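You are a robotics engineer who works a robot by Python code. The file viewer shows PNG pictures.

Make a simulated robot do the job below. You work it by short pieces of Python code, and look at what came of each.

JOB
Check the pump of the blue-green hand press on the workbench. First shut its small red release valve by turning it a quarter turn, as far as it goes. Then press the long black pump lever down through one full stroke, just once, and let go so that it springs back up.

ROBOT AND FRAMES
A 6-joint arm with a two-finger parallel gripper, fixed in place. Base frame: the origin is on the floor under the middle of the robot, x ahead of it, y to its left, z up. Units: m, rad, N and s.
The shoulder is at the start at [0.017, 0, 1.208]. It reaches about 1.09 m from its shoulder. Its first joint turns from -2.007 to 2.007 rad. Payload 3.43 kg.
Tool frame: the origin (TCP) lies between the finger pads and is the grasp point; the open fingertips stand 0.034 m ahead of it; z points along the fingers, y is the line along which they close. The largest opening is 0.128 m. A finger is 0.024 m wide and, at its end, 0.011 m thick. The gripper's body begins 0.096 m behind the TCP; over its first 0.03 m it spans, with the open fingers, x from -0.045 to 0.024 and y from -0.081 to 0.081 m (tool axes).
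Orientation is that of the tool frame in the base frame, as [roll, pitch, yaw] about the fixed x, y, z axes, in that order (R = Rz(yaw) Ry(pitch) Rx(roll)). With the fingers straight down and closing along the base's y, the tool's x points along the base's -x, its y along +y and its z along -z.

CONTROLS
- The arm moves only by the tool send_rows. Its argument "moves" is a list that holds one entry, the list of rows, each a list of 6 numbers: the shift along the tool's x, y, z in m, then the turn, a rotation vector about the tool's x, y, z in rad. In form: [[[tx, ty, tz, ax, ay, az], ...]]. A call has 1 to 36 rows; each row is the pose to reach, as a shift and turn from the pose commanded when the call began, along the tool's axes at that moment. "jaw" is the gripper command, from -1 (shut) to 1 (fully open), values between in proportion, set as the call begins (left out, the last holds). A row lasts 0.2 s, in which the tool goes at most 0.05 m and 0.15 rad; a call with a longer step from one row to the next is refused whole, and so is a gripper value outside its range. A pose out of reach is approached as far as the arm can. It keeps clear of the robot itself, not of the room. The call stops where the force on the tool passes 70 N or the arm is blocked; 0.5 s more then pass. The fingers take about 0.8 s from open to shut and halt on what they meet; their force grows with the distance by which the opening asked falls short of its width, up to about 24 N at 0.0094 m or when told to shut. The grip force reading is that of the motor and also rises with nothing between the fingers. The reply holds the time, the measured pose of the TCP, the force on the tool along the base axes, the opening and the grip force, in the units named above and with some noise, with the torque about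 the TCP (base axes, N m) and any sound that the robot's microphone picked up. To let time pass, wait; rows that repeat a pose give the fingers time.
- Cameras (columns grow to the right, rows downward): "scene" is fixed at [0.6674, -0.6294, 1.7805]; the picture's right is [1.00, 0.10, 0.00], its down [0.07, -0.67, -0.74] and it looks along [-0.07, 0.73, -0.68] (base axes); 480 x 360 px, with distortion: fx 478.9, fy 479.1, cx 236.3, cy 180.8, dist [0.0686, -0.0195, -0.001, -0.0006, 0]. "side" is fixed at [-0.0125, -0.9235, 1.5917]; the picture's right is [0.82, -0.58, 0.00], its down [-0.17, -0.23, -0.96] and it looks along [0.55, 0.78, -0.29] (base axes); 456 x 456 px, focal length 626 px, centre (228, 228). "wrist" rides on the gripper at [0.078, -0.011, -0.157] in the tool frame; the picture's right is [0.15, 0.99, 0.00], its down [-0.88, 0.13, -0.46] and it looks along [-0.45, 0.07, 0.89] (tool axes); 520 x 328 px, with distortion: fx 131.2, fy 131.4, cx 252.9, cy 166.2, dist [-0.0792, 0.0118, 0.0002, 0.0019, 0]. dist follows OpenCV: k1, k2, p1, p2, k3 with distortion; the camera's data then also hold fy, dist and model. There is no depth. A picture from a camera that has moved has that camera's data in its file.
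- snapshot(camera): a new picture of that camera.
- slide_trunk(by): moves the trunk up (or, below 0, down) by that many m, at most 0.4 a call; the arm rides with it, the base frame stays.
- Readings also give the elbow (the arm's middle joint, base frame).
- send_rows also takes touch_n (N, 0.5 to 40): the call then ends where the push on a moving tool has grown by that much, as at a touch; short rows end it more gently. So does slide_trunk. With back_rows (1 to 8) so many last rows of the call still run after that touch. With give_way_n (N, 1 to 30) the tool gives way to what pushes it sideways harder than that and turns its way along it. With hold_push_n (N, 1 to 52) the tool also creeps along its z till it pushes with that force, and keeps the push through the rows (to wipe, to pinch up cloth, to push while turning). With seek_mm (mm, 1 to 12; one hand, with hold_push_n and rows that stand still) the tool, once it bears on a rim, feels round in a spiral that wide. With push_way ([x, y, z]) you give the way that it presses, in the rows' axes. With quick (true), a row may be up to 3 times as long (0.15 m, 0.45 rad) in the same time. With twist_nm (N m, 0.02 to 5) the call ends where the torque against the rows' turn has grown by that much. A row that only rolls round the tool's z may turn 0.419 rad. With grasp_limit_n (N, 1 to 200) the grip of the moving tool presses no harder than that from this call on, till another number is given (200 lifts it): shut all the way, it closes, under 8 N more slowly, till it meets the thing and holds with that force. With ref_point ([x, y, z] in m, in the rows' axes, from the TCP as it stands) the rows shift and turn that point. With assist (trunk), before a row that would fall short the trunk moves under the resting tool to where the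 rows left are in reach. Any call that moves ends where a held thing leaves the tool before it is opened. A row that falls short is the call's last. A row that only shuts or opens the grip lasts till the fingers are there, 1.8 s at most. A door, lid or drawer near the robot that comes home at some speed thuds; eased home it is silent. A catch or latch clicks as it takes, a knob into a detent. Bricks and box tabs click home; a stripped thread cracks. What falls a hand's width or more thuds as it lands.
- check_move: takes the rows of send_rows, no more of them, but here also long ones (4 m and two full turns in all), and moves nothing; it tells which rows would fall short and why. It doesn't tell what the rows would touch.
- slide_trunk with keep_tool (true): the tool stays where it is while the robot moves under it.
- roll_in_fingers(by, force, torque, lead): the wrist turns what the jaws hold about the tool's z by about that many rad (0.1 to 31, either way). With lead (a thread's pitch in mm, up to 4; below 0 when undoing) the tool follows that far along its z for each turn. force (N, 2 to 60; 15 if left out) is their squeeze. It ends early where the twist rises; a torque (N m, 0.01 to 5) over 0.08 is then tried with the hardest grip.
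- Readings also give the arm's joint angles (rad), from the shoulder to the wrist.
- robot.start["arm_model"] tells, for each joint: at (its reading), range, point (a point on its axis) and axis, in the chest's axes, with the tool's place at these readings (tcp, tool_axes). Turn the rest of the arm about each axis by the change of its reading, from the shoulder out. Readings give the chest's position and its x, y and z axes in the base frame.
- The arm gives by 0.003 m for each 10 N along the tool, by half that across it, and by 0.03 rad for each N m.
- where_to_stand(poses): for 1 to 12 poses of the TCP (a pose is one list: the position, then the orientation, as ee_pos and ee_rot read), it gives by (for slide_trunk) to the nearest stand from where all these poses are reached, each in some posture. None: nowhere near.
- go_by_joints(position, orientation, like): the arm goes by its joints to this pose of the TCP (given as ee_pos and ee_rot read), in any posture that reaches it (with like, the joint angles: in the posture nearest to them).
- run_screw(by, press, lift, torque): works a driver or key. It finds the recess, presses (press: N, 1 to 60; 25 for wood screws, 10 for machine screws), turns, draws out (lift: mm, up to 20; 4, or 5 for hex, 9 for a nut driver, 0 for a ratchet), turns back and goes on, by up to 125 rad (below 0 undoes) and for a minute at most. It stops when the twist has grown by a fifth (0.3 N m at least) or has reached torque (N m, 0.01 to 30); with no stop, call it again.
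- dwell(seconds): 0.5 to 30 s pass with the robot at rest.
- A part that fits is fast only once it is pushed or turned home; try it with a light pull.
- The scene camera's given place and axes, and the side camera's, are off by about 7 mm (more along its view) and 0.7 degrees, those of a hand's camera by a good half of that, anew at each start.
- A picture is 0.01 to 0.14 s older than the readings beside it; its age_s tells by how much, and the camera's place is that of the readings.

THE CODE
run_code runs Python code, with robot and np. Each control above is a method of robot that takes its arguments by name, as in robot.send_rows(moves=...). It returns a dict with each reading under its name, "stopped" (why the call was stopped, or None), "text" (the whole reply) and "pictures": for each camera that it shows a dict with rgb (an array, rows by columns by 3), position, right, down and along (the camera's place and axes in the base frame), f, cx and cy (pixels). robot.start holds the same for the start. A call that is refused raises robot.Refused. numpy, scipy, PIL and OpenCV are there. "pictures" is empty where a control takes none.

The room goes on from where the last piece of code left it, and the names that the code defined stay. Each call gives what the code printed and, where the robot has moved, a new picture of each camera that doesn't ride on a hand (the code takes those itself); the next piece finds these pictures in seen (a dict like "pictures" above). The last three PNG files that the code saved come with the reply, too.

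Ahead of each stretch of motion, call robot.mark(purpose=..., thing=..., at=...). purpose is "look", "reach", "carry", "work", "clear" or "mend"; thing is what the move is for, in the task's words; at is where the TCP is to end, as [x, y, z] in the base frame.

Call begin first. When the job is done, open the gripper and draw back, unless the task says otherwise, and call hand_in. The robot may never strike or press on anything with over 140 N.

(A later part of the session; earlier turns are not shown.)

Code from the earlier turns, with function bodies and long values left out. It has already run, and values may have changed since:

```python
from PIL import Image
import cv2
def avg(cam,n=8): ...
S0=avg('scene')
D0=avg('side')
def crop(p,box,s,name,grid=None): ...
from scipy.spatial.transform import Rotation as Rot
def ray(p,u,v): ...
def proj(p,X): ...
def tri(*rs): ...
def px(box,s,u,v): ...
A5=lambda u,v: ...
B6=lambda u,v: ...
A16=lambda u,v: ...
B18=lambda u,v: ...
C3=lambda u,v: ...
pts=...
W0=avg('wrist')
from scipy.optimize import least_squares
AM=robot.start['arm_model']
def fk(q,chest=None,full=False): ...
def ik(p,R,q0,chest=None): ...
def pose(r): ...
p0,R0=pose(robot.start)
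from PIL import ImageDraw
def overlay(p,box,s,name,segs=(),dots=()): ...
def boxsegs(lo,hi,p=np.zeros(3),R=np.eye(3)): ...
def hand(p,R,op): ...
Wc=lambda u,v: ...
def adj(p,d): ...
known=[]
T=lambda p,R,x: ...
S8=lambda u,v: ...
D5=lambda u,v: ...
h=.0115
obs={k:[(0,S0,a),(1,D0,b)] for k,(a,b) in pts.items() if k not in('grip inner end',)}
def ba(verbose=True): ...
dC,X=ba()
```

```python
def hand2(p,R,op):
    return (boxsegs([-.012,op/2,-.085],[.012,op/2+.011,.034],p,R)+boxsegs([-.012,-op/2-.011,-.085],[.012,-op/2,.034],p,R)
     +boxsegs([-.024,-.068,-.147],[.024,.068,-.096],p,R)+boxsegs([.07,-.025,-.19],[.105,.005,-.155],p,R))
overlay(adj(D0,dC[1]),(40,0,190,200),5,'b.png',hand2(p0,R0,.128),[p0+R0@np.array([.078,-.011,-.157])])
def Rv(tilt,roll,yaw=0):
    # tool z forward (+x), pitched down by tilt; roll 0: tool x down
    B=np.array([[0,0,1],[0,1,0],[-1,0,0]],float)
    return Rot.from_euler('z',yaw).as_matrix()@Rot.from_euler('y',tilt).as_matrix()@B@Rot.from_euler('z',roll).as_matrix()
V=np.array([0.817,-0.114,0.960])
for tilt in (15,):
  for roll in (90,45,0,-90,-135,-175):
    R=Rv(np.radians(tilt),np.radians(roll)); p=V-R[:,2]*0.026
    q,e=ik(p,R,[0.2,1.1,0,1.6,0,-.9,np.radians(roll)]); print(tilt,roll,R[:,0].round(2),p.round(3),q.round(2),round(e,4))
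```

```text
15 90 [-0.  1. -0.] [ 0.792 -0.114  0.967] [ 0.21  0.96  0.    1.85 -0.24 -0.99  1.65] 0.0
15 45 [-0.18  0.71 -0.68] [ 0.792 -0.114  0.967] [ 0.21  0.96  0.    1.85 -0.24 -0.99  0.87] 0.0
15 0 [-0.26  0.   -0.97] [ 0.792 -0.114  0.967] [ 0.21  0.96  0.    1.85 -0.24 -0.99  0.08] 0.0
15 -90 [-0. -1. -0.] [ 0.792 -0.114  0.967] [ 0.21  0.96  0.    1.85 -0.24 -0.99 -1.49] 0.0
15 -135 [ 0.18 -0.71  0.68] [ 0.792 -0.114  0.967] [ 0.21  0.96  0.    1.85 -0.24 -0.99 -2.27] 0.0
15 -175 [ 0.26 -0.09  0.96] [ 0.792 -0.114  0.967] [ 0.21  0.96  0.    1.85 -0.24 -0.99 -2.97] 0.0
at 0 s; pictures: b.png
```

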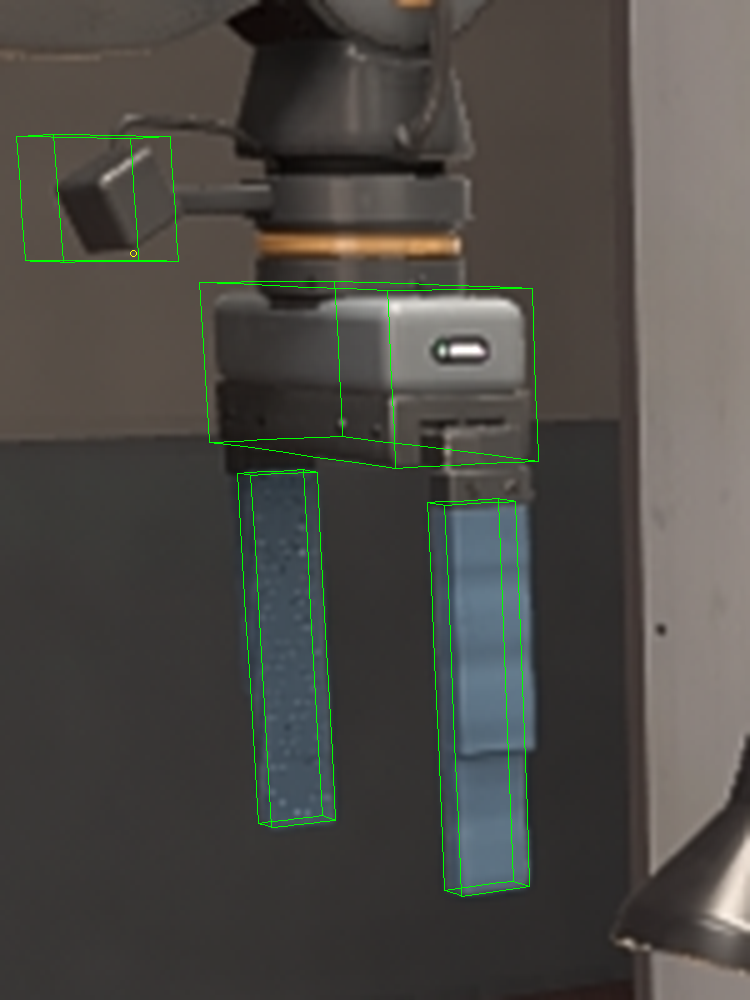

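```python
Sa,Da,Wa=adj(S0,dC[0]),adj(D0,dC[1]),adj(W0,dC[2])
bA=tri(ray(Da,*C3(598,600)),ray(Sa,222,280)); bB=tri(ray(Da,*C3(388,452)),ray(Sa,226,194))
print(bA,bB)
def surf(lo,hi,n=5):
    g=np.stack(np.meshgrid(*[np.linspace(a,b,n) for a,b in zip(lo,hi)]),-1).reshape(-1,3); return g
def handpts(op):
    return np.vstack([surf([-.012,op/2,-.005],[.012,op/2+.011,.034]),surf([-.012,-op/2-.011,-.005],[.012,-op/2,.034]),
      surf([-.012,op/2,-.096],[.012,op/2+.017,-.005]),surf([-.012,-op/2-.017,-.096],[.012,-op/2,-.005]),
      surf([-.045,-.068,-.147],[.024,.068,-.096],7),surf([.068,-.028,-.192],[.102,.006,-.153]),surf([-.035,-.035,-.21],[.035,.035,-.147])])
def segd(Pn,a,b):
    a=np.array(a);b=np.array(b);t=np.clip((Pn-a)@(b-a)/((b-a)@(b-a)),0,1);return np.linalg.norm(Pn-a-t[:,None]*(b-a),axis=1)
def boxd(Pn,lo,hi): return np.linalg.norm(np.maximum(0,np.maximum(np.array(lo)-Pn,Pn-np.array(hi))),axis=1)
def clear(p,R,op,q=None):
    Pn=p+handpts(op)@R.T; rad=np.zeros(len(Pn))
    if q is not None:
        js=fk(q,full=True)[2]; A=np.linspace(js[5],js[3],12); Pn=np.vstack([Pn,A]); rad=np.r_[rad,np.full(12,.06)]
    o=dict(lever=segd(Pn,X['lever end'],[.968,-.113,1.083])-.014,shaft=segd(Pn,[.62,-.30,.9],[.62,-.30,1.08])-.022,
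      brush=segd(Pn,bA[0]+[0,.01,-.012],bB[0]-[0,0,.012])-.018,bench=boxd(Pn,[.48,-2,0],[1.2,.5,.9]),plate=boxd(Pn,[.749,-.16,.9],[1,.222,.928]))
    return {k:round(float((v-rad).min()),3) for k,v in o.items()}
def rows_from(p,R,path):
    return [[*map(float,R.T@(pp-p)),*map(float,Rot.from_matrix(R.T@RR).as_rotvec())] for pp,RR in path]
def steps(p,R,path):
    a=[(p,R)]+list(path)
    return max(np.linalg.norm(x[0]-y[0]) for x,y in zip(a,a[1:])),max(Rot.from_matrix(x[1].T@y[1]).magnitude() for x,y in zip(a,a[1:]))
def ease(n,r=0.25):
    t=(np.arange(n)+.5)/n; v=np.minimum(1,np.minimum(t,1-t)/r); v=np.sin(v*np.pi/2); return np.cumsum(v)/v.sum()
rad=np.radians
Rg=Rv(rad(11),rad(90),rad(8))
ppre=V-Rg[:,2]*(0.026+0.06)+[0,0,0.012]
q0=np.array(robot.start['joint angles'])
off=p0-fk(q0)[0]
qpre,e=ik(ppre-off,Rg,[0.2,1.1,0,1.6,0,-.9,1.6]);print(ppre,qpre.round(2),e)
path=[]
for s in ease(24):
    q=q0+(qpre-q0)*s; p,R=fk(q); p=p+off; path.append((p,R)); print(p.round(3),q.round(2),clear(p,R,.03,q))
print(steps(p0,R0,path))
print(robot.check_move(moves=[rows_from(p0,R0,path)])['text'])
print('turn')
q=qpre
for s in np.linspace(0,1.05,8):
    R=Rv(rad(11+9*np.sin(min(s,1)*np.pi/2)),rad(90-90*s),rad(8-12*s)); p=V-R[:,2]*.026; q,e=ik(p,R,q); print(q.round(2),clear(p,R,.026 if s==0 else .012,q))
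```

```text
(array([ 0.56930132, -0.03217304,  0.93210106]), [0.0015, 0.0015]) (array([0.54942736, 0.21911473, 0.93747627]), [0.0009, 0.0009])
[ 0.73340163 -0.12574898  0.98840957] [ 0.33  0.91  0.    1.99 -0.5  -1.16  1.69] 1.0736680259869898e-10
[0.446 0.008 1.419] [-0.02 -0.08  0.    1.65 -0.    1.56  0.03] {'lever': 0.29, 'shaft': 0.424, 'brush': 0.458, 'bench': 0.486, 'plate': 0.542}
[0.462 0.003 1.408] [-0.01 -0.06  0.    1.66 -0.01  1.51  0.07] {'lever': 0.27, 'shaft': 0.408, 'brush': 0.444, 'bench': 0.474, 'plate': 0.523}
[ 0.487 -0.006  1.391] [-0.   -0.03  0.    1.67 -0.03  1.42  0.12] {'lever': 0.24, 'shaft': 0.382, 'brush': 0.423, 'bench': 0.456, 'plate': 0.494}
[ 0.518 -0.017  1.369] [ 0.01  0.01  0.    1.68 -0.05  1.31  0.19] {'lever': 0.202, 'shaft': 0.35, 'brush': 0.397, 'bench': 0.433, 'plate': 0.459}
[ 0.552 -0.032  1.343] [ 0.03  0.05  0.    1.7  -0.07  1.18  0.26] {'lever': 0.159, 'shaft': 0.315, 'brush': 0.368, 'bench': 0.407, 'plate': 0.42}
[ 0.586 -0.047  1.315] [ 0.05  0.11  0.    1.72 -0.1   1.05  0.35] {'lever': 0.117, 'shaft': 0.281, 'brush': 0.342, 'bench': 0.379, 'plate': 0.383}
[ 0.618 -0.062  1.288] [ 0.06  0.16  0.    1.73 -0.12  0.91  0.43] {'lever': 0.078, 'shaft': 0.251, 'brush': 0.32, 'bench': 0.351, 'plate': 0.346}
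[ 0.646 -0.077  1.262] [ 0.08  0.21  0.    1.75 -0.15  0.77  0.52] {'lever': 0.04, 'shaft': 0.225, 'brush': 0.303, 'bench': 0.324, 'plate': 0.312}
[ 0.672 -0.09   1.236] [ 0.1   0.26  0.    1.77 -0.17  0.63  0.6 ] {'lever': 0.011, 'shaft': 0.205, 'brush': 0.289, 'bench': 0.297, 'plate': 0.281}
[ 0.695 -0.103  1.211] [ 0.12  0.31  0.    1.79 -0.2   0.49  0.69] {'lever': -0.003, 'shaft': 0.19, 'brush': 0.278, 'bench': 0.271, 'plate': 0.25}
[ 0.716 -0.114  1.186] [ 0.13  0.36  0.    1.8  -0.23  0.35  0.77] {'lever': -0.004, 'shaft': 0.181, 'brush': 0.271, 'bench': 0.245, 'plate': 0.22}
[ 0.733 -0.123  1.162] [ 0.15  0.41  0.    1.82 -0.25  0.21  0.86] {'lever': -0.013, 'shaft': 0.171, 'brush': 0.266, 'bench': 0.22, 'plate': 0.193}
[ 0.747 -0.13   1.139] [ 0.17  0.46  0.    1.84 -0.28  0.07  0.94] {'lever': -0.013, 'shaft': 0.144, 'brush': 0.243, 'bench': 0.197, 'plate': 0.169}
[ 0.757 -0.135  1.116] [ 0.19  0.51  0.    1.85 -0.3  -0.07  1.03] {'lever': -0.011, 'shaft': 0.119, 'brush': 0.214, 'bench': 0.174, 'plate': 0.146}
[ 0.765 -0.139  1.095] [ 0.21  0.56  0.    1.87 -0.33 -0.21  1.11] {'lever': -0.012, 'shaft': 0.098, 'brush': 0.186, 'bench': 0.152, 'plate': 0.124}
[ 0.77  -0.14   1.075] [ 0.22  0.61  0.    1.89 -0.35 -0.35  1.2 ] {'lever': -0.01, 'shaft': 0.082, 'brush': 0.162, 'bench': 0.132, 'plate': 0.104}
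[ 0.771 -0.14   1.056] [ 0.24  0.66  0.    1.91 -0.38 -0.49  1.28] {'lever': -0.009, 'shaft': 0.072, 'brush': 0.139, 'bench': 0.114, 'plate': 0.086}
[ 0.769 -0.139  1.038] [ 0.26  0.71  0.    1.92 -0.4  -0.63  1.37] {'lever': -0.003, 'shaft': 0.07, 'brush': 0.118, 'bench': 0.098, 'plate': 0.07}
[ 0.764 -0.137  1.023] [ 0.28  0.76  0.    1.94 -0.43 -0.76  1.45] {'lever': 0.021, 'shaft': 0.072, 'brush': 0.098, 'bench': 0.083, 'plate': 0.055}
[ 0.757 -0.133  1.01 ] [ 0.29  0.81  0.    1.95 -0.45 -0.89  1.53] {'lever': 0.044, 'shaft': 0.075, 'brush': 0.082, 'bench': 0.072, 'plate': 0.044}
[ 0.748 -0.13   1.   ] [ 0.31  0.85  0.    1.97 -0.47 -1.    1.6 ] {'lever': 0.062, 'shaft': 0.08, 'brush': 0.07, 'bench': 0.058, 'plate': 0.037}
[ 0.741 -0.128  0.993] [ 0.32  0.88  0.    1.98 -0.49 -1.09  1.65] {'lever': 0.074, 'shaft': 0.085, 'brush': 0.062, 'bench': 0.048, 'plate': 0.032}
[ 0.735 -0.126  0.99 ] [ 0.32  0.9   0.    1.99 -0.5  -1.14  1.68] {'lever': 0.082, 'shaft': 0.089, 'brush': 0.057, 'bench': 0.042, 'plate': 0.029}
[ 0.733 -0.126  0.988] [ 0.33  0.91  0.    1.99 -0.5  -1.16  1.69] {'lever': 0.084, 'shaft': 0.09, 'brush': 0.056, 'bench': 0.04, 'plate': 0.028}
(np.float64(0.04627096927763332), 0.11773553868047798)
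every row is in reach
turn
[ 0.28  1.01  0.    1.8  -0.47 -1.08  1.72] {'lever': 0.09, 'shaft': 0.083, 'brush': 0.042, 'bench': 0.017, 'plate': 0.007}
[ 0.26  0.99  0.    1.82 -0.42 -1.03  1.47] {'lever': 0.083, 'shaft': 0.088, 'brush': 0.031, 'bench': 0.018, 'plate': 0.011}
[ 0.25  0.97  0.    1.83 -0.38 -0.98  1.23] {'lever': 0.069, 'shaft': 0.083, 'brush': 0.026, 'bench': 0.023, 'plate': 0.01}
[ 0.23  0.95  0.    1.84 -0.33 -0.94  0.98] {'lever': 0.063, 'shaft': 0.082, 'brush': 0.029, 'bench': 0.028, 'plate': 0.01}
[ 0.21  0.94  0.    1.85 -0.28 -0.9   0.73] {'lever': 0.067, 'shaft': 0.085, 'brush': 0.029, 'bench': 0.022, 'plate': 0.011}
[ 0.2   0.93  0.    1.85 -0.22 -0.87  0.48] {'lever': 0.07, 'shaft': 0.093, 'brush': 0.033, 'bench': 0.02, 'plate': 0.013}
[ 0.18  0.92  0.    1.85 -0.17 -0.86  0.22] {'lever': 0.068, 'shaft': 0.105, 'brush': 0.045, 'bench': 0.022, 'plate': 0.016}
[ 0.17  0.92  0.    1.86 -0.11 -0.86 -0.04] {'lever': 0.069, 'shaft': 0.11, 'brush': 0.059, 'bench': 0.025, 'plate': 0.017}
at 0 s; pictures: scene, side
```

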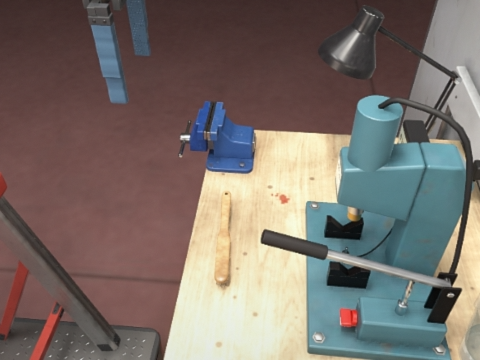

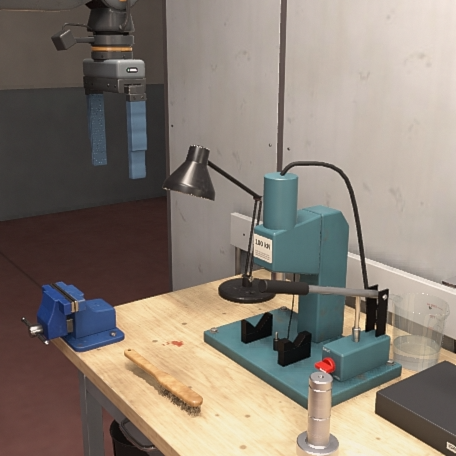

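```python
def bez(P,s):
    P=[np.array(x,float) for x in P]
    while len(P)>1: P=[a*(1-s)+b*s for a,b in zip(P,P[1:])]
    return P[0]
def ikpos(p,qw,qi):
    def f(x):
        q=np.array(qw,float);q[[0,1,3]]=x;return fk(q)[0]-p
    s=least_squares(f,np.array(qi)[[0,1,3]]);q=np.array(qw,float);q[[0,1,3]]=s.x;return q
ctrl=[p0,[0.50,-0.04,1.17],ppre-Rg[:,2]*0.2+[0,0.02,0],ppre]
path=[];q=q0.copy()
for s in ease(26):
    p=bez(ctrl,s); w=bez([0,0.36,0.82,1],s)
    q=ikpos(p-off,q0+(qpre-q0)*w,q); R=fk(q)[1]; path.append((p,R)); print(p.round(3),R[:,2].round(2),q.round(2),clear(p,R,.03,q))
print(steps(p0,R0,path))
print(robot.check_move(moves=[rows_from(p0,R0,path)])['text'])
```

```text
[0.441 0.009 1.419] [ 0.01 -0.   -1.  ] [-0.02 -0.09  0.    1.66 -0.    1.56  0.03] {'lever': 0.292, 'shaft': 0.426, 'brush': 0.458, 'bench': 0.485, 'plate': 0.544}
[0.444 0.006 1.406] [ 0.03 -0.01 -1.  ] [-0.02 -0.1   0.    1.7  -0.01  1.51  0.06] {'lever': 0.281, 'shaft': 0.415, 'brush': 0.445, 'bench': 0.473, 'plate': 0.531}
[0.449 0.002 1.387] [ 0.06 -0.03 -1.  ] [-0.02 -0.11  0.    1.76 -0.03  1.43  0.11] {'lever': 0.264, 'shaft': 0.397, 'brush': 0.425, 'bench': 0.453, 'plate': 0.511}
[ 0.455 -0.004  1.361] [ 0.1  -0.04 -0.99] [-0.02 -0.12  0.    1.83 -0.05  1.33  0.18] {'lever': 0.243, 'shaft': 0.375, 'brush': 0.399, 'bench': 0.427, 'plate': 0.485}
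[ 0.462 -0.011  1.333] [ 0.16 -0.06 -0.99] [-0.01 -0.13  0.    1.92 -0.07  1.2   0.26] {'lever': 0.219, 'shaft': 0.349, 'brush': 0.37, 'bench': 0.397, 'plate': 0.457}
[ 0.47  -0.019  1.303] [ 0.22 -0.08 -0.97] [-0.   -0.14  0.    2.   -0.1   1.05  0.34] {'lever': 0.195, 'shaft': 0.323, 'brush': 0.34, 'bench': 0.366, 'plate': 0.427}
[ 0.478 -0.027  1.273] [ 0.28 -0.1  -0.95] [ 0.01 -0.14  0.    2.08 -0.12  0.91  0.43] {'lever': 0.173, 'shaft': 0.297, 'brush': 0.309, 'bench': 0.337, 'plate': 0.398}
[ 0.487 -0.036  1.245] [ 0.35 -0.11 -0.93] [ 0.02 -0.12  0.    2.16 -0.15  0.76  0.52] {'lever': 0.153, 'shaft': 0.273, 'brush': 0.28, 'bench': 0.307, 'plate': 0.37}
[ 0.496 -0.045  1.218] [ 0.4  -0.12 -0.91] [ 0.04 -0.1   0.    2.22 -0.18  0.61  0.61] {'lever': 0.134, 'shaft': 0.251, 'brush': 0.253, 'bench': 0.28, 'plate': 0.344}
[ 0.505 -0.054  1.193] [ 0.46 -0.12 -0.88] [ 0.06 -0.07  0.    2.28 -0.21  0.46  0.71] {'lever': 0.117, 'shaft': 0.23, 'brush': 0.227, 'bench': 0.253, 'plate': 0.32}
[ 0.515 -0.063  1.169] [ 0.51 -0.12 -0.85] [ 0.09 -0.03  0.    2.32 -0.23  0.31  0.79] {'lever': 0.104, 'shaft': 0.212, 'brush': 0.204, 'bench': 0.228, 'plate': 0.296}
[ 0.525 -0.071  1.146] [ 0.56 -0.11 -0.82] [ 0.12  0.02  0.    2.36 -0.26  0.17  0.88] {'lever': 0.095, 'shaft': 0.196, 'brush': 0.182, 'bench': 0.205, 'plate': 0.274}
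[ 0.536 -0.079  1.125] [ 0.61 -0.1  -0.79] [ 0.15  0.08  0.    2.38 -0.29  0.02  0.97] {'lever': 0.09, 'shaft': 0.183, 'brush': 0.162, 'bench': 0.183, 'plate': 0.252}
[ 0.549 -0.087  1.105] [ 0.65 -0.08 -0.76] [ 0.18  0.14  0.    2.39 -0.31 -0.11  1.05] {'lever': 0.088, 'shaft': 0.172, 'brush': 0.144, 'bench': 0.162, 'plate': 0.231}
[ 0.562 -0.095  1.087] [ 0.69 -0.06 -0.72] [ 0.21  0.22  0.    2.39 -0.34 -0.25  1.14] {'lever': 0.084, 'shaft': 0.162, 'brush': 0.129, 'bench': 0.144, 'plate': 0.209}
[ 0.576 -0.101  1.07 ] [ 0.74 -0.04 -0.68] [ 0.24  0.29  0.    2.39 -0.36 -0.38  1.22] {'lever': 0.083, 'shaft': 0.154, 'brush': 0.118, 'bench': 0.127, 'plate': 0.189}
[ 0.591 -0.108  1.055] [ 0.78 -0.02 -0.63] [ 0.26  0.37  0.    2.37 -0.38 -0.51  1.29] {'lever': 0.073, 'shaft': 0.148, 'brush': 0.112, 'bench': 0.111, 'plate': 0.168}
[ 0.608 -0.113  1.041] [ 0.82  0.   -0.58] [ 0.29  0.45  0.    2.34 -0.4  -0.63  1.37] {'lever': 0.068, 'shaft': 0.144, 'brush': 0.111, 'bench': 0.098, 'plate': 0.146}
[ 0.626 -0.118  1.028] [ 0.85  0.02 -0.52] [ 0.3   0.53  0.    2.3  -0.43 -0.74  1.43] {'lever': 0.066, 'shaft': 0.13, 'brush': 0.111, 'bench': 0.087, 'plate': 0.123}
[ 0.646 -0.121  1.017] [ 0.89  0.05 -0.46] [ 0.32  0.62  0.    2.26 -0.44 -0.84  1.5 ] {'lever': 0.067, 'shaft': 0.118, 'brush': 0.112, 'bench': 0.077, 'plate': 0.098}
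[ 0.667 -0.124  1.008] [ 0.92  0.07 -0.39] [ 0.33  0.69  0.    2.2  -0.46 -0.94  1.56] {'lever': 0.069, 'shaft': 0.107, 'brush': 0.097, 'bench': 0.069, 'plate': 0.074}
[ 0.688 -0.126  1.   ] [ 0.94  0.09 -0.33] [ 0.33  0.77  0.    2.14 -0.48 -1.02  1.61] {'lever': 0.073, 'shaft': 0.098, 'brush': 0.089, 'bench': 0.064, 'plate': 0.052}
[ 0.706 -0.126  0.995] [ 0.96  0.11 -0.27] [ 0.33  0.82  0.    2.08 -0.49 -1.08  1.64] {'lever': 0.078, 'shaft': 0.093, 'brush': 0.075, 'bench': 0.055, 'plate': 0.037}
[ 0.721 -0.126  0.991] [ 0.97  0.12 -0.23] [ 0.33  0.87  0.    2.03 -0.5  -1.13  1.67] {'lever': 0.081, 'shaft': 0.091, 'brush': 0.064, 'bench': 0.047, 'plate': 0.03}
[ 0.73  -0.126  0.989] [ 0.97  0.13 -0.2 ] [ 0.33  0.9   0.    2.   -0.5  -1.15  1.69] {'lever': 0.083, 'shaft': 0.09, 'brush': 0.058, 'bench': 0.042, 'plate': 0.029}
[ 0.733 -0.126  0.988] [ 0.97  0.14 -0.19] [ 0.33  0.91  0.    1.99 -0.5  -1.16  1.69] {'lever': 0.084, 'shaft': 0.09, 'brush': 0.056, 'bench': 0.04, 'plate': 0.028}
(np.float64(0.03221429002820298), 0.10476250893677155)
every row is in reach
at 0 s; pictures: scene, side
```

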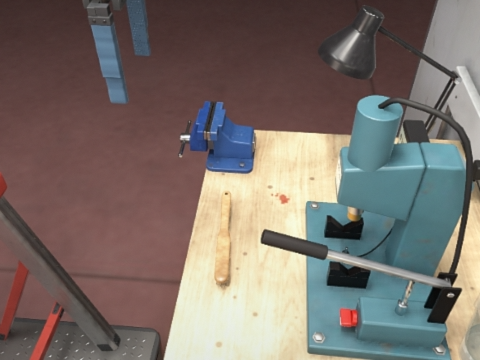

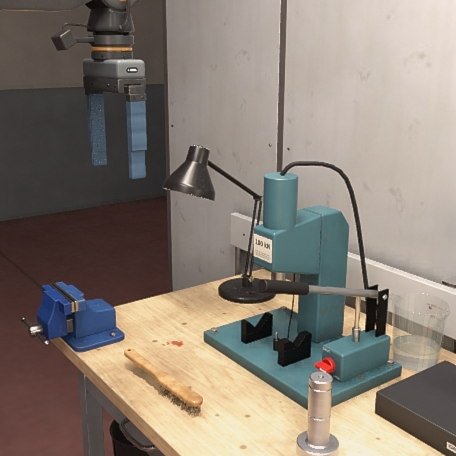

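```python
pc,Rc=p0.copy(),R0.copy()
jaw=lambda o:-1+2*o/0.128
def go(path,**kw):
    global pc,Rc,last
    last=robot.send_rows(moves=[rows_from(pc,Rc,path)],**kw)
    print(last['text'])
    pm,Rm=pose(last)
    if last['stopped']: pc,Rc=pm,Rm
    else: pc,Rc=path[-1]
    print('err',(pm-path[-1][0]).round(4),Rot.from_matrix(Rm@path[-1][1].T).as_rotvec().round(3))
    return last
robot.mark(purpose='reach',thing='small red release valve',at=[float(x) for x in ppre])
r1=go(path,jaw=jaw(0.026))
p1,R1=pose(r1)
S1,D1,W1=avg('scene'),avg('side'),avg('wrist')
overlay(adj(S1,dC[0]),(260,270,380,350),10,'a.png',hand2(p1,R1,r1['opening'])[:24])
overlay(adj(D1,dC[1]),(240,325,360,405),10,'b.png',hand2(p1,R1,r1['opening'])[:24])
crop(W1,(0,0,520,328),2,'c.png')
```

```text
time_s: 5.8
ee_pos: [0.7329, -0.1243, 0.9895]
ee_rot: [1.765, -0.001, 1.709]
contact_force: [1.3, 0.3, -0.2]
ft_torque: [0.01, -0.01, -0.04]
opening: 0.0255
grasp_force: 0.1
joint angles: [0.325, 0.906, 0.0, 1.99, -0.497, -1.159, 1.691]
elbow: [0.3544, -0.1125, 1.4349]
joints allow a turn about the tool's z of: [1.222, -4.712]
trunk travel left (down, up): [-0.723, 0.067]
chest position: [0.0176, -0.001, 1.2091]
chest axes: [[1.0, 0.0, 0.0], [0.0, 1.0, 0.0001], [0.0, -0.0001, 1.0]]
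err [-0.0005  0.0014  0.0011] [ 0.001  0.002 -0.001]
at 6 s; pictures: scene, side, a.png, b.png, c.png
```

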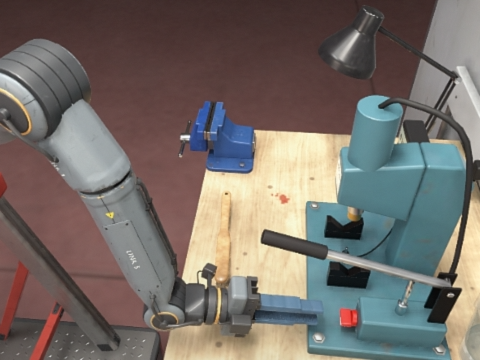

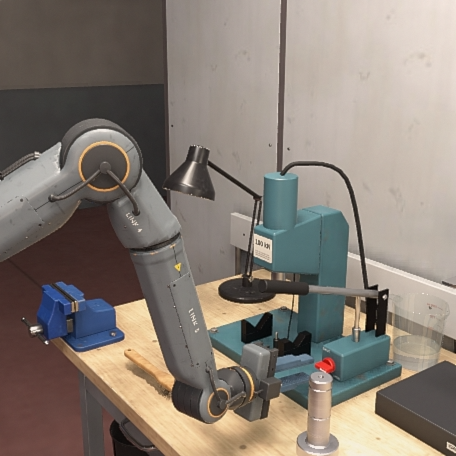

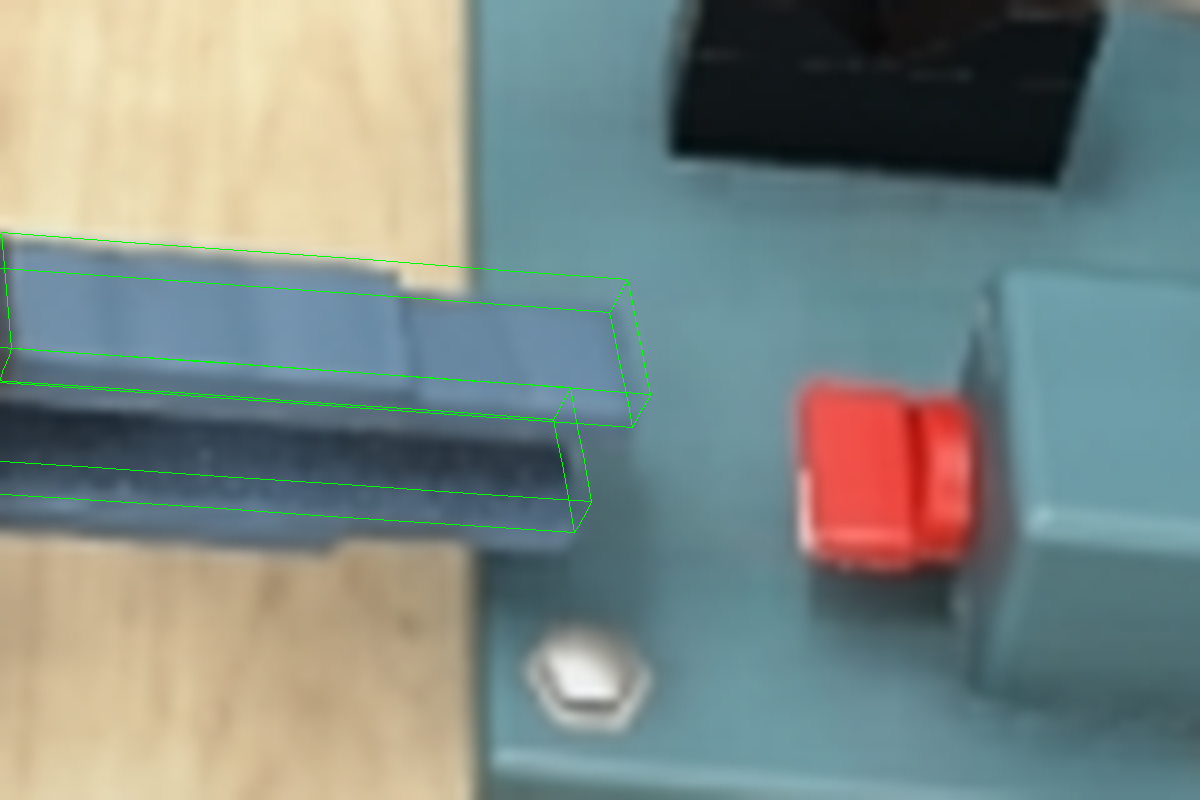

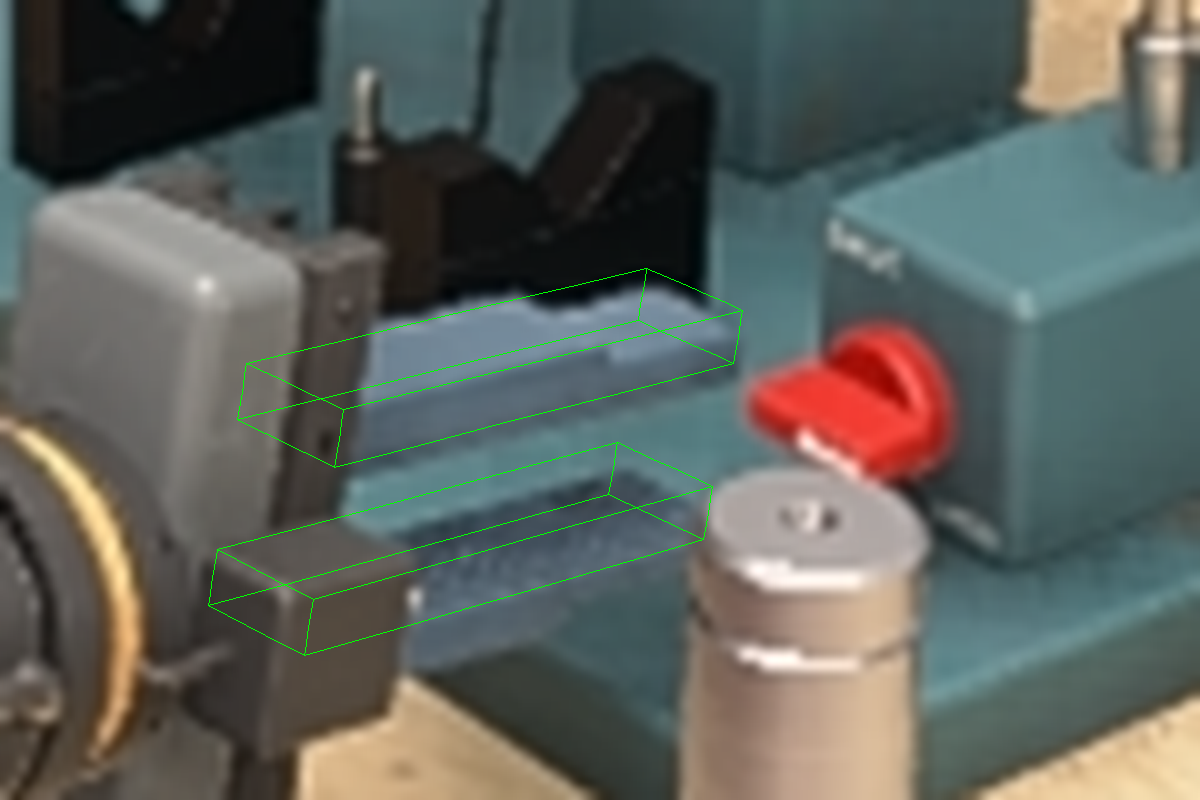

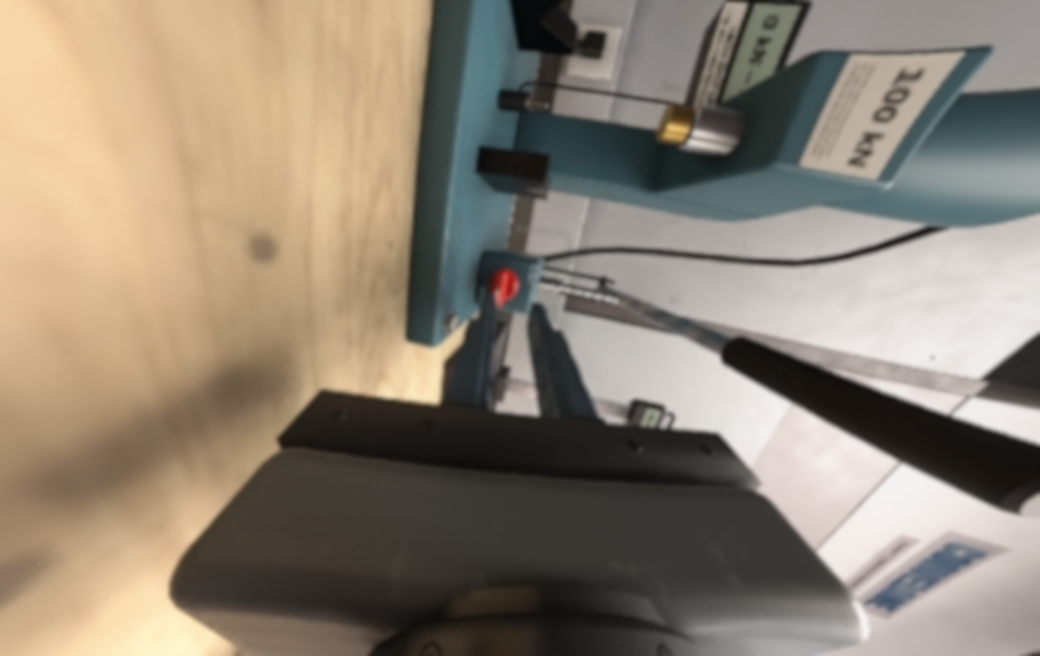

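```python
crop(S1,(295,292,365,337),16,'a.png')
crop(D1,(285,340,350,395),16,'b.png')
g=dict(W1); g['rgb']=(255*(W1['rgb']/255.)**0.6).astype(np.uint8)
crop(g,(200,105,320,185),11,'c.png')
```

```text
at 6 s; pictures: a.png, b.png, c.png
```

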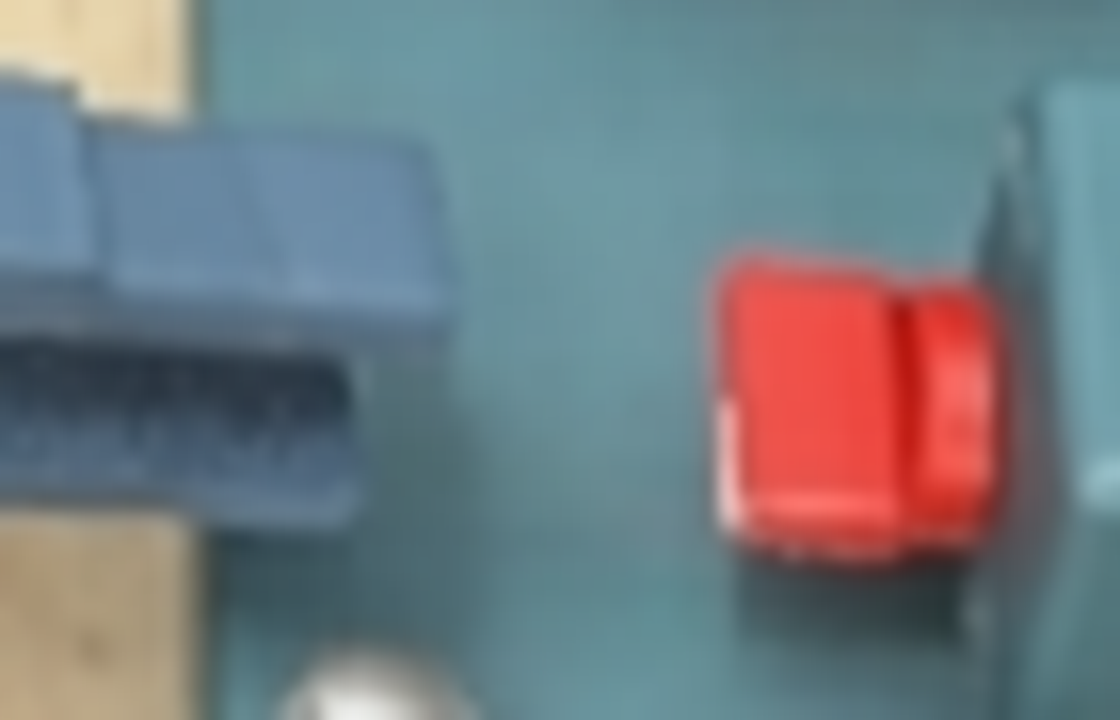

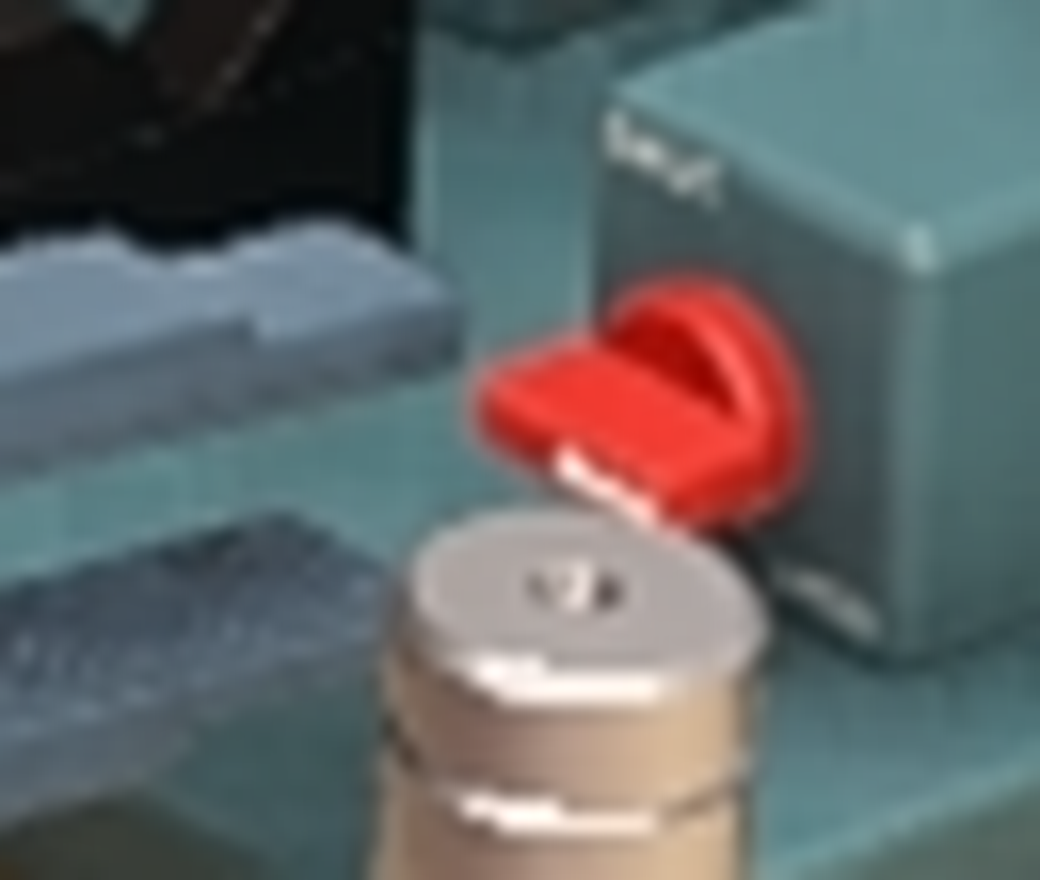

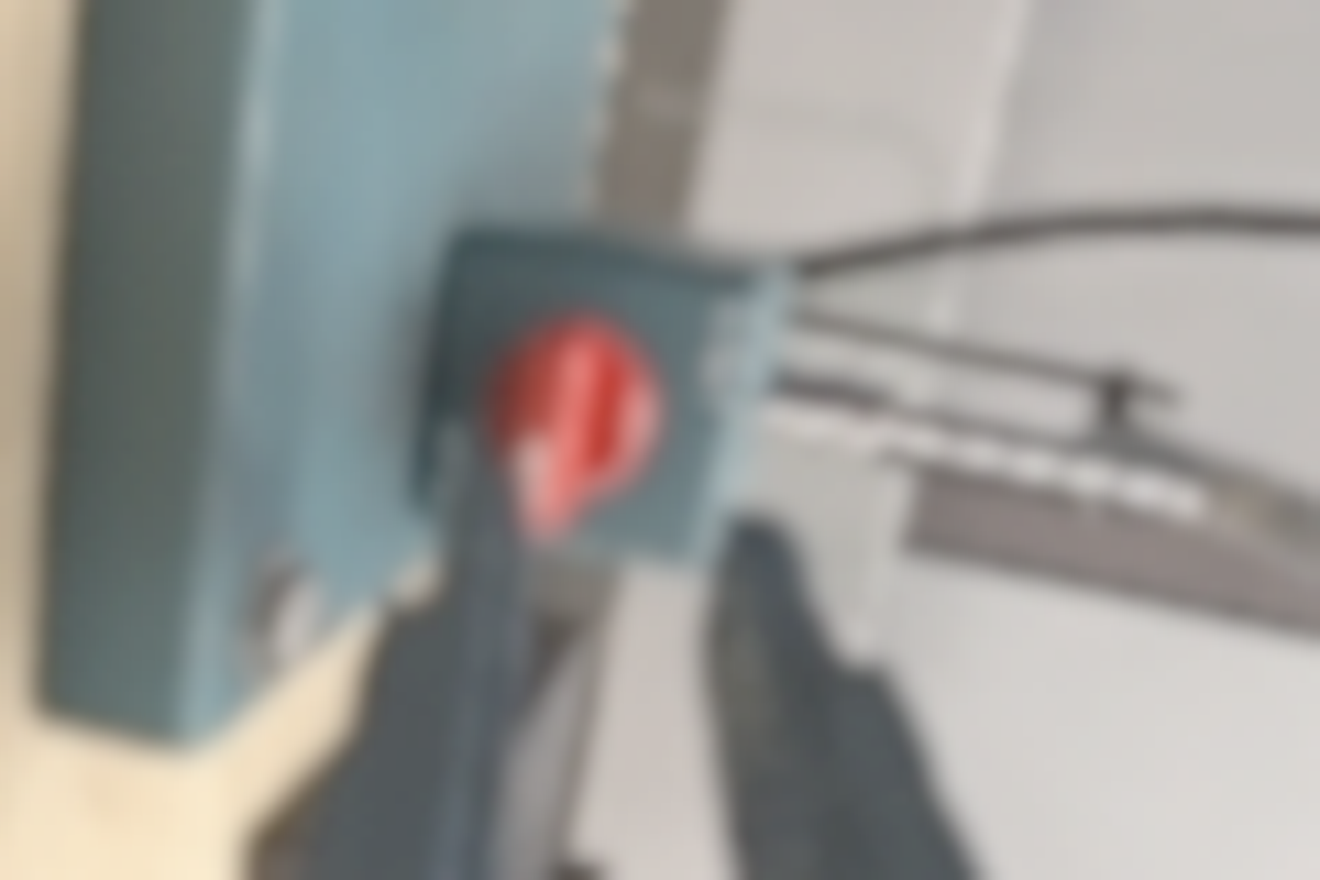

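```python
S16=lambda u,v:px((295,292),16,u,v); D16=lambda u,v:px((285,340),16,u,v); W11=lambda u,v:px((200,105),11,u,v)
o=r1['opening']/2;th=.009
for x,uv in [((h,o+th,.034),(432,145)),((-h,o+th,.034),(457,315)),((-h,-o-th,.034),(345,528))]:
    known.append((0,S1,T(p1,R1,x),S16(*uv),.5))
for x,uv in [((h,o+th,.034),(340,218)),((-h,o+th,.034),(464,296)),((-h,o,.034),(460,365)),((h,-o,.034),(285,510))]:
    known.append((1,D1,T(p1,R1,x),D16(*uv),.5))
known.append((2,W1,T(p1,R1,(h,o,.034)),W11(733,513),.7))
obs['wing white inner'].append((2,W1,W11(540,440)))
obs['wing front right'].append((2,W1,W11(537,535)))
obs['pump top front right'].append((2,W1,W11(712,556)))
obs['pump top front left'].append((2,W1,W11(772,292)))
obs['bolt front right'].append((2,W1,W11(297,618)))
obs['plate front right top'].append((2,W1,W11(195,745)))
obs['lever end'].append((2,W1,px((0,0),2,1030,498)))
dC,X=ba()
```

```text
[[ 0.0016  0.0008  0.0099 -0.007  -0.0077  0.0018]
 [ 0.0033  0.0017  0.0071  0.006   0.0084 -0.0008]
 [-0.0055 -0.0048 -0.0015 -0.0122  0.0063 -0.0089]] 38.36848272876423
known res [ 0.3 -0.6  0.3 -0.3  0.4 -0.1 -0.1  0.   0.   0.4 -0.6 -0.1  0.2  0.1
 -0.2 -0.3  3.6  0.2  3.1  0.3 -0.5  0.6 -0.3  0.9 -0.5 -0.3  0.7  0.5
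  0.5 -0.6 -2.   2.3  0.9  0.7 -0.1  0.9 -0.7 -1.  -2.1 -1.8]
pump top front right [ 0.8439 -0.1358  0.9931] [[0.0, -0.1], [-0.0, -0.3], [-0.5, 0.2]]
pump top front left [ 0.8424 -0.0841  0.9934] [[-0.2, -0.3], [0.2, -0.5], [-0.7, 0.2]]
wing front right [ 0.807  -0.1292  0.9644] [[0.1, 0.2], [-0.2, -0.5], [-0.3, 0.0]]
wing white inner [ 0.8072 -0.1122  0.9629] [[-0.2, 0.1], [0.2, 0.1], [0.2, -0.2]]
wing front left top [ 0.8086 -0.0955  0.9663] [[-0.0, -0.1], [0.1, 0.1]]
pivot bolt [ 0.9686 -0.1282  1.0857] [[-0.0, -0.0], [0.0, 0.0]]
bolt back right [ 0.9875 -0.1424  0.9366] [[-0.0, -0.1], [0.1, 0.1]]
bolt front left [0.7664 0.2047 0.9382] [[-0.2, -0.1], [0.3, 0.1], [0.3, 0.0]]
lever end [ 0.6546 -0.1135  1.1776] [[-0.6, 0.8], [1.1, -0.2], [0.2, -0.4]]
plunger collar top [ 0.9092 -0.1107  1.0234] [[-0.0, -0.1], [0.1, 0.1]]
bracket top back right [ 0.9842 -0.1225  1.0979] [[0.1, 0.3], [-0.4, -0.2]]
V near front bottom [ 0.7905 -0.0199  0.9324] [[-0.1, -0.2], [0.2, 0.2]]
V near back bottom [ 0.8693 -0.0196  0.9322] [[0.0, 0.1], [-0.1, -0.0]]
V far front bottom [0.7891 0.1099 0.9331] [[-0.1, -0.2], [0.2, 0.1]]
pump bottom front right [ 0.8428 -0.1386  0.9358] [[0.2, 0.4], [-0.4, -0.2]]
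plate front left top [0.7501 0.2234 0.9288] [[-0.2, 0.3], [-0.1, -0.1], [0.3, 0.8]]
stain [0.6936 0.2535 0.9032] [[0.0, 0.1], [0.0, -0.1], [0.2, -0.2]]
bolt front right [ 0.7698 -0.1408  0.9358] [[0.2, -0.3], [0.2, 0.1], [-0.2, 0.3]]
shaft top [ 0.6201 -0.301   1.0946] [[0.1, -0.1], [0.1, -0.3]]
plate front right top [ 0.7511 -0.1565  0.9289] [[0.2, -0.2], [-0.2, 0.0], [-0.2, 0.1]]
vise bolt [0.5776 0.3599 0.9183] [[-0.1, 0.3], [0.1, -0.1], [0.3, 0.0]]
at 6 s; pictures: none, as the robot has not moved
```

```python
print(R0.T@(W0['position']-p0),R1.T@(W1['position']-p1))
def circ(c,r,n=16):
    a=np.linspace(0,2*np.pi,n+1);Pn=np.array(c)+r*np.stack([0*a,np.cos(a),np.sin(a)],1);return list(zip(Pn,Pn[1:]))
def valve(ang=0,vy=-.1115,vz=.9635):
    c=np.array([0,vy,vz]);R=Rot.from_euler('x',-ang).as_matrix()
    return boxsegs([.806,-.018,-.004],[.828,.018,.004],c,R)+circ([.828,vy,vz],.017)+circ([.838,vy,vz],.017)
hs=hand2(p1,R1,r1['opening'])[:24]
overlay(adj(S1,dC[0]),(295,292,365,337),16,'a.png',valve()+hs)
overlay(adj(D1,dC[1]),(285,340,350,395),16,'b.png',valve()+hs)
overlay(adj(g,dC[2]),(225,120,290,175),16,'c.png',valve()+hs)
```

```text
[ 0.07814949 -0.01373958 -0.15751381] [ 0.0758258  -0.01093764 -0.15677993]
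at 6 s; pictures: a.png, b.png, c.png
```

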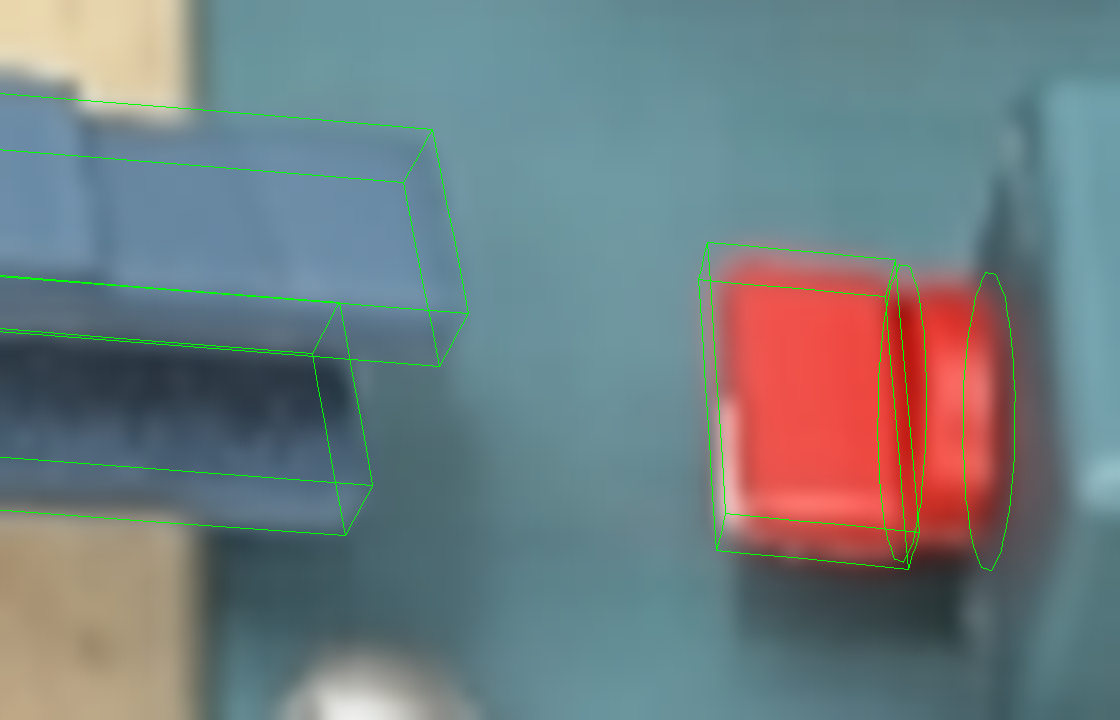

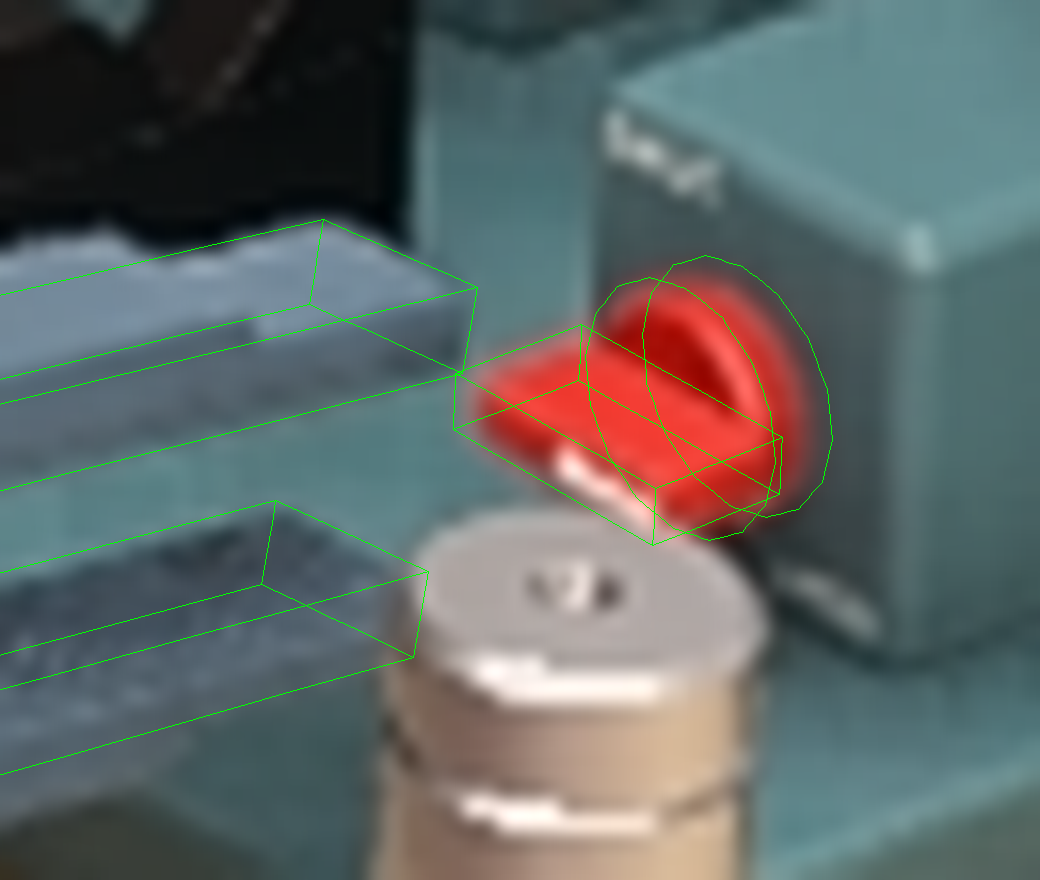

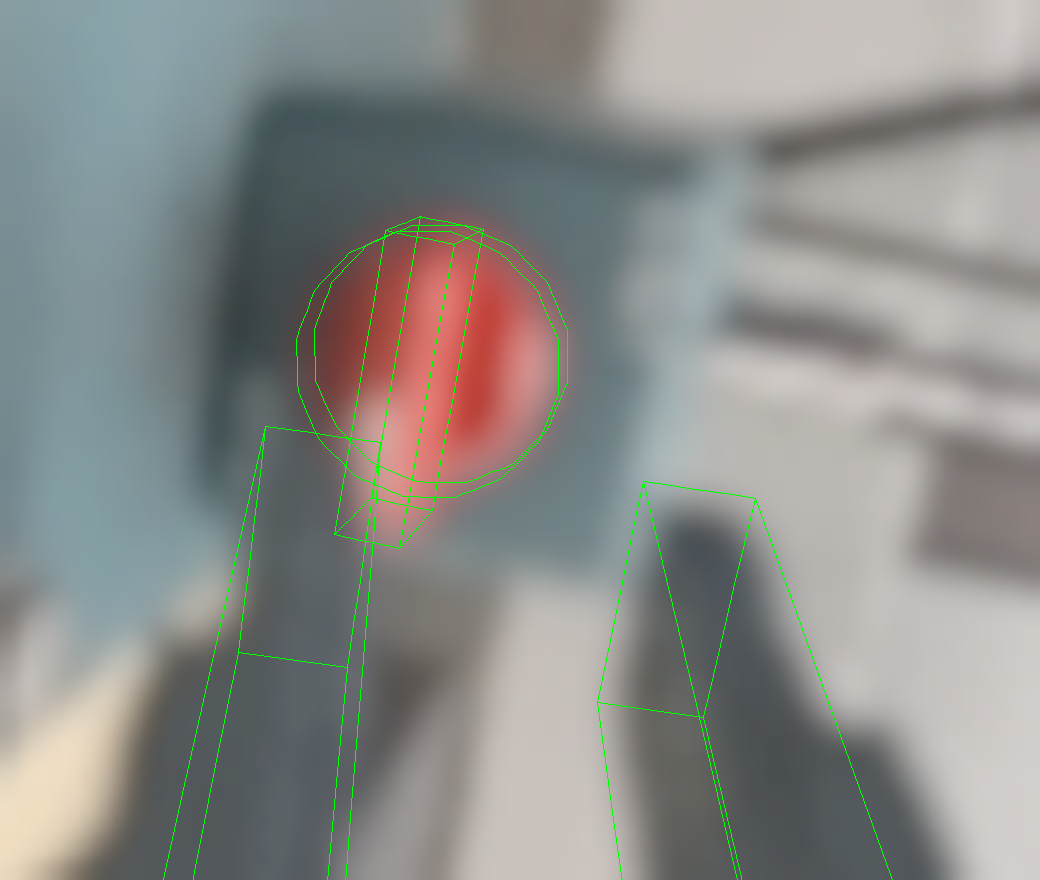

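```python
V=np.array([0.814,-0.1118,0.9635])
pc=p1.copy()
pg=V-Rg[:,2]*0.026
path=[(bez([pc,pg-Rg[:,2]*0.038,pg],s),Rg) for s in ease(8)]
robot.mark(purpose='reach',thing='small red release valve',at=[float(x) for x in pg])
r2=go(path,touch_n=8)
p2,R2=pose(r2)
S2,D2,W2=avg('scene',4),avg('side',4),avg('wrist',4)
def views(S,D,W):
    crop(S,(305,292,375,342),14,'a.png'); crop(D,(285,340,355,395),14,'b.png')
    g=dict(W); g['rgb']=(255*(W['rgb']/255.)**0.6).astype(np.uint8); crop(g,(215,115,300,185),11,'c.png')
views(S2,D2,W2)
```

```text
time_s: 8.7
ee_pos: [0.7903, -0.1169, 0.9687]
ee_rot: [1.765, -0.001, 1.709]
contact_force: [0.2, 0.0, -0.2]
ft_torque: [0.01, -0.02, 0.0]
opening: 0.0255
grasp_force: 0.1
joint angles: [0.278, 1.0, 0.0, 1.813, -0.466, -1.079, 1.721]
elbow: [0.3758, -0.1034, 1.4034]
joints allow a turn about the tool's z of: [1.222, -4.712]
trunk travel left (down, up): [-0.723, 0.067]
chest position: [0.0176, -0.001, 1.2091]
chest axes: [[1.0, 0.0, 0.0], [0.0, 1.0, 0.0001], [0.0, -0.0001, 1.0]]
err [ 0.0016 -0.0015  0.0002] [ 0.001  0.002 -0.001]
at 9 s; pictures: scene, side, a.png, b.png, c.png
```

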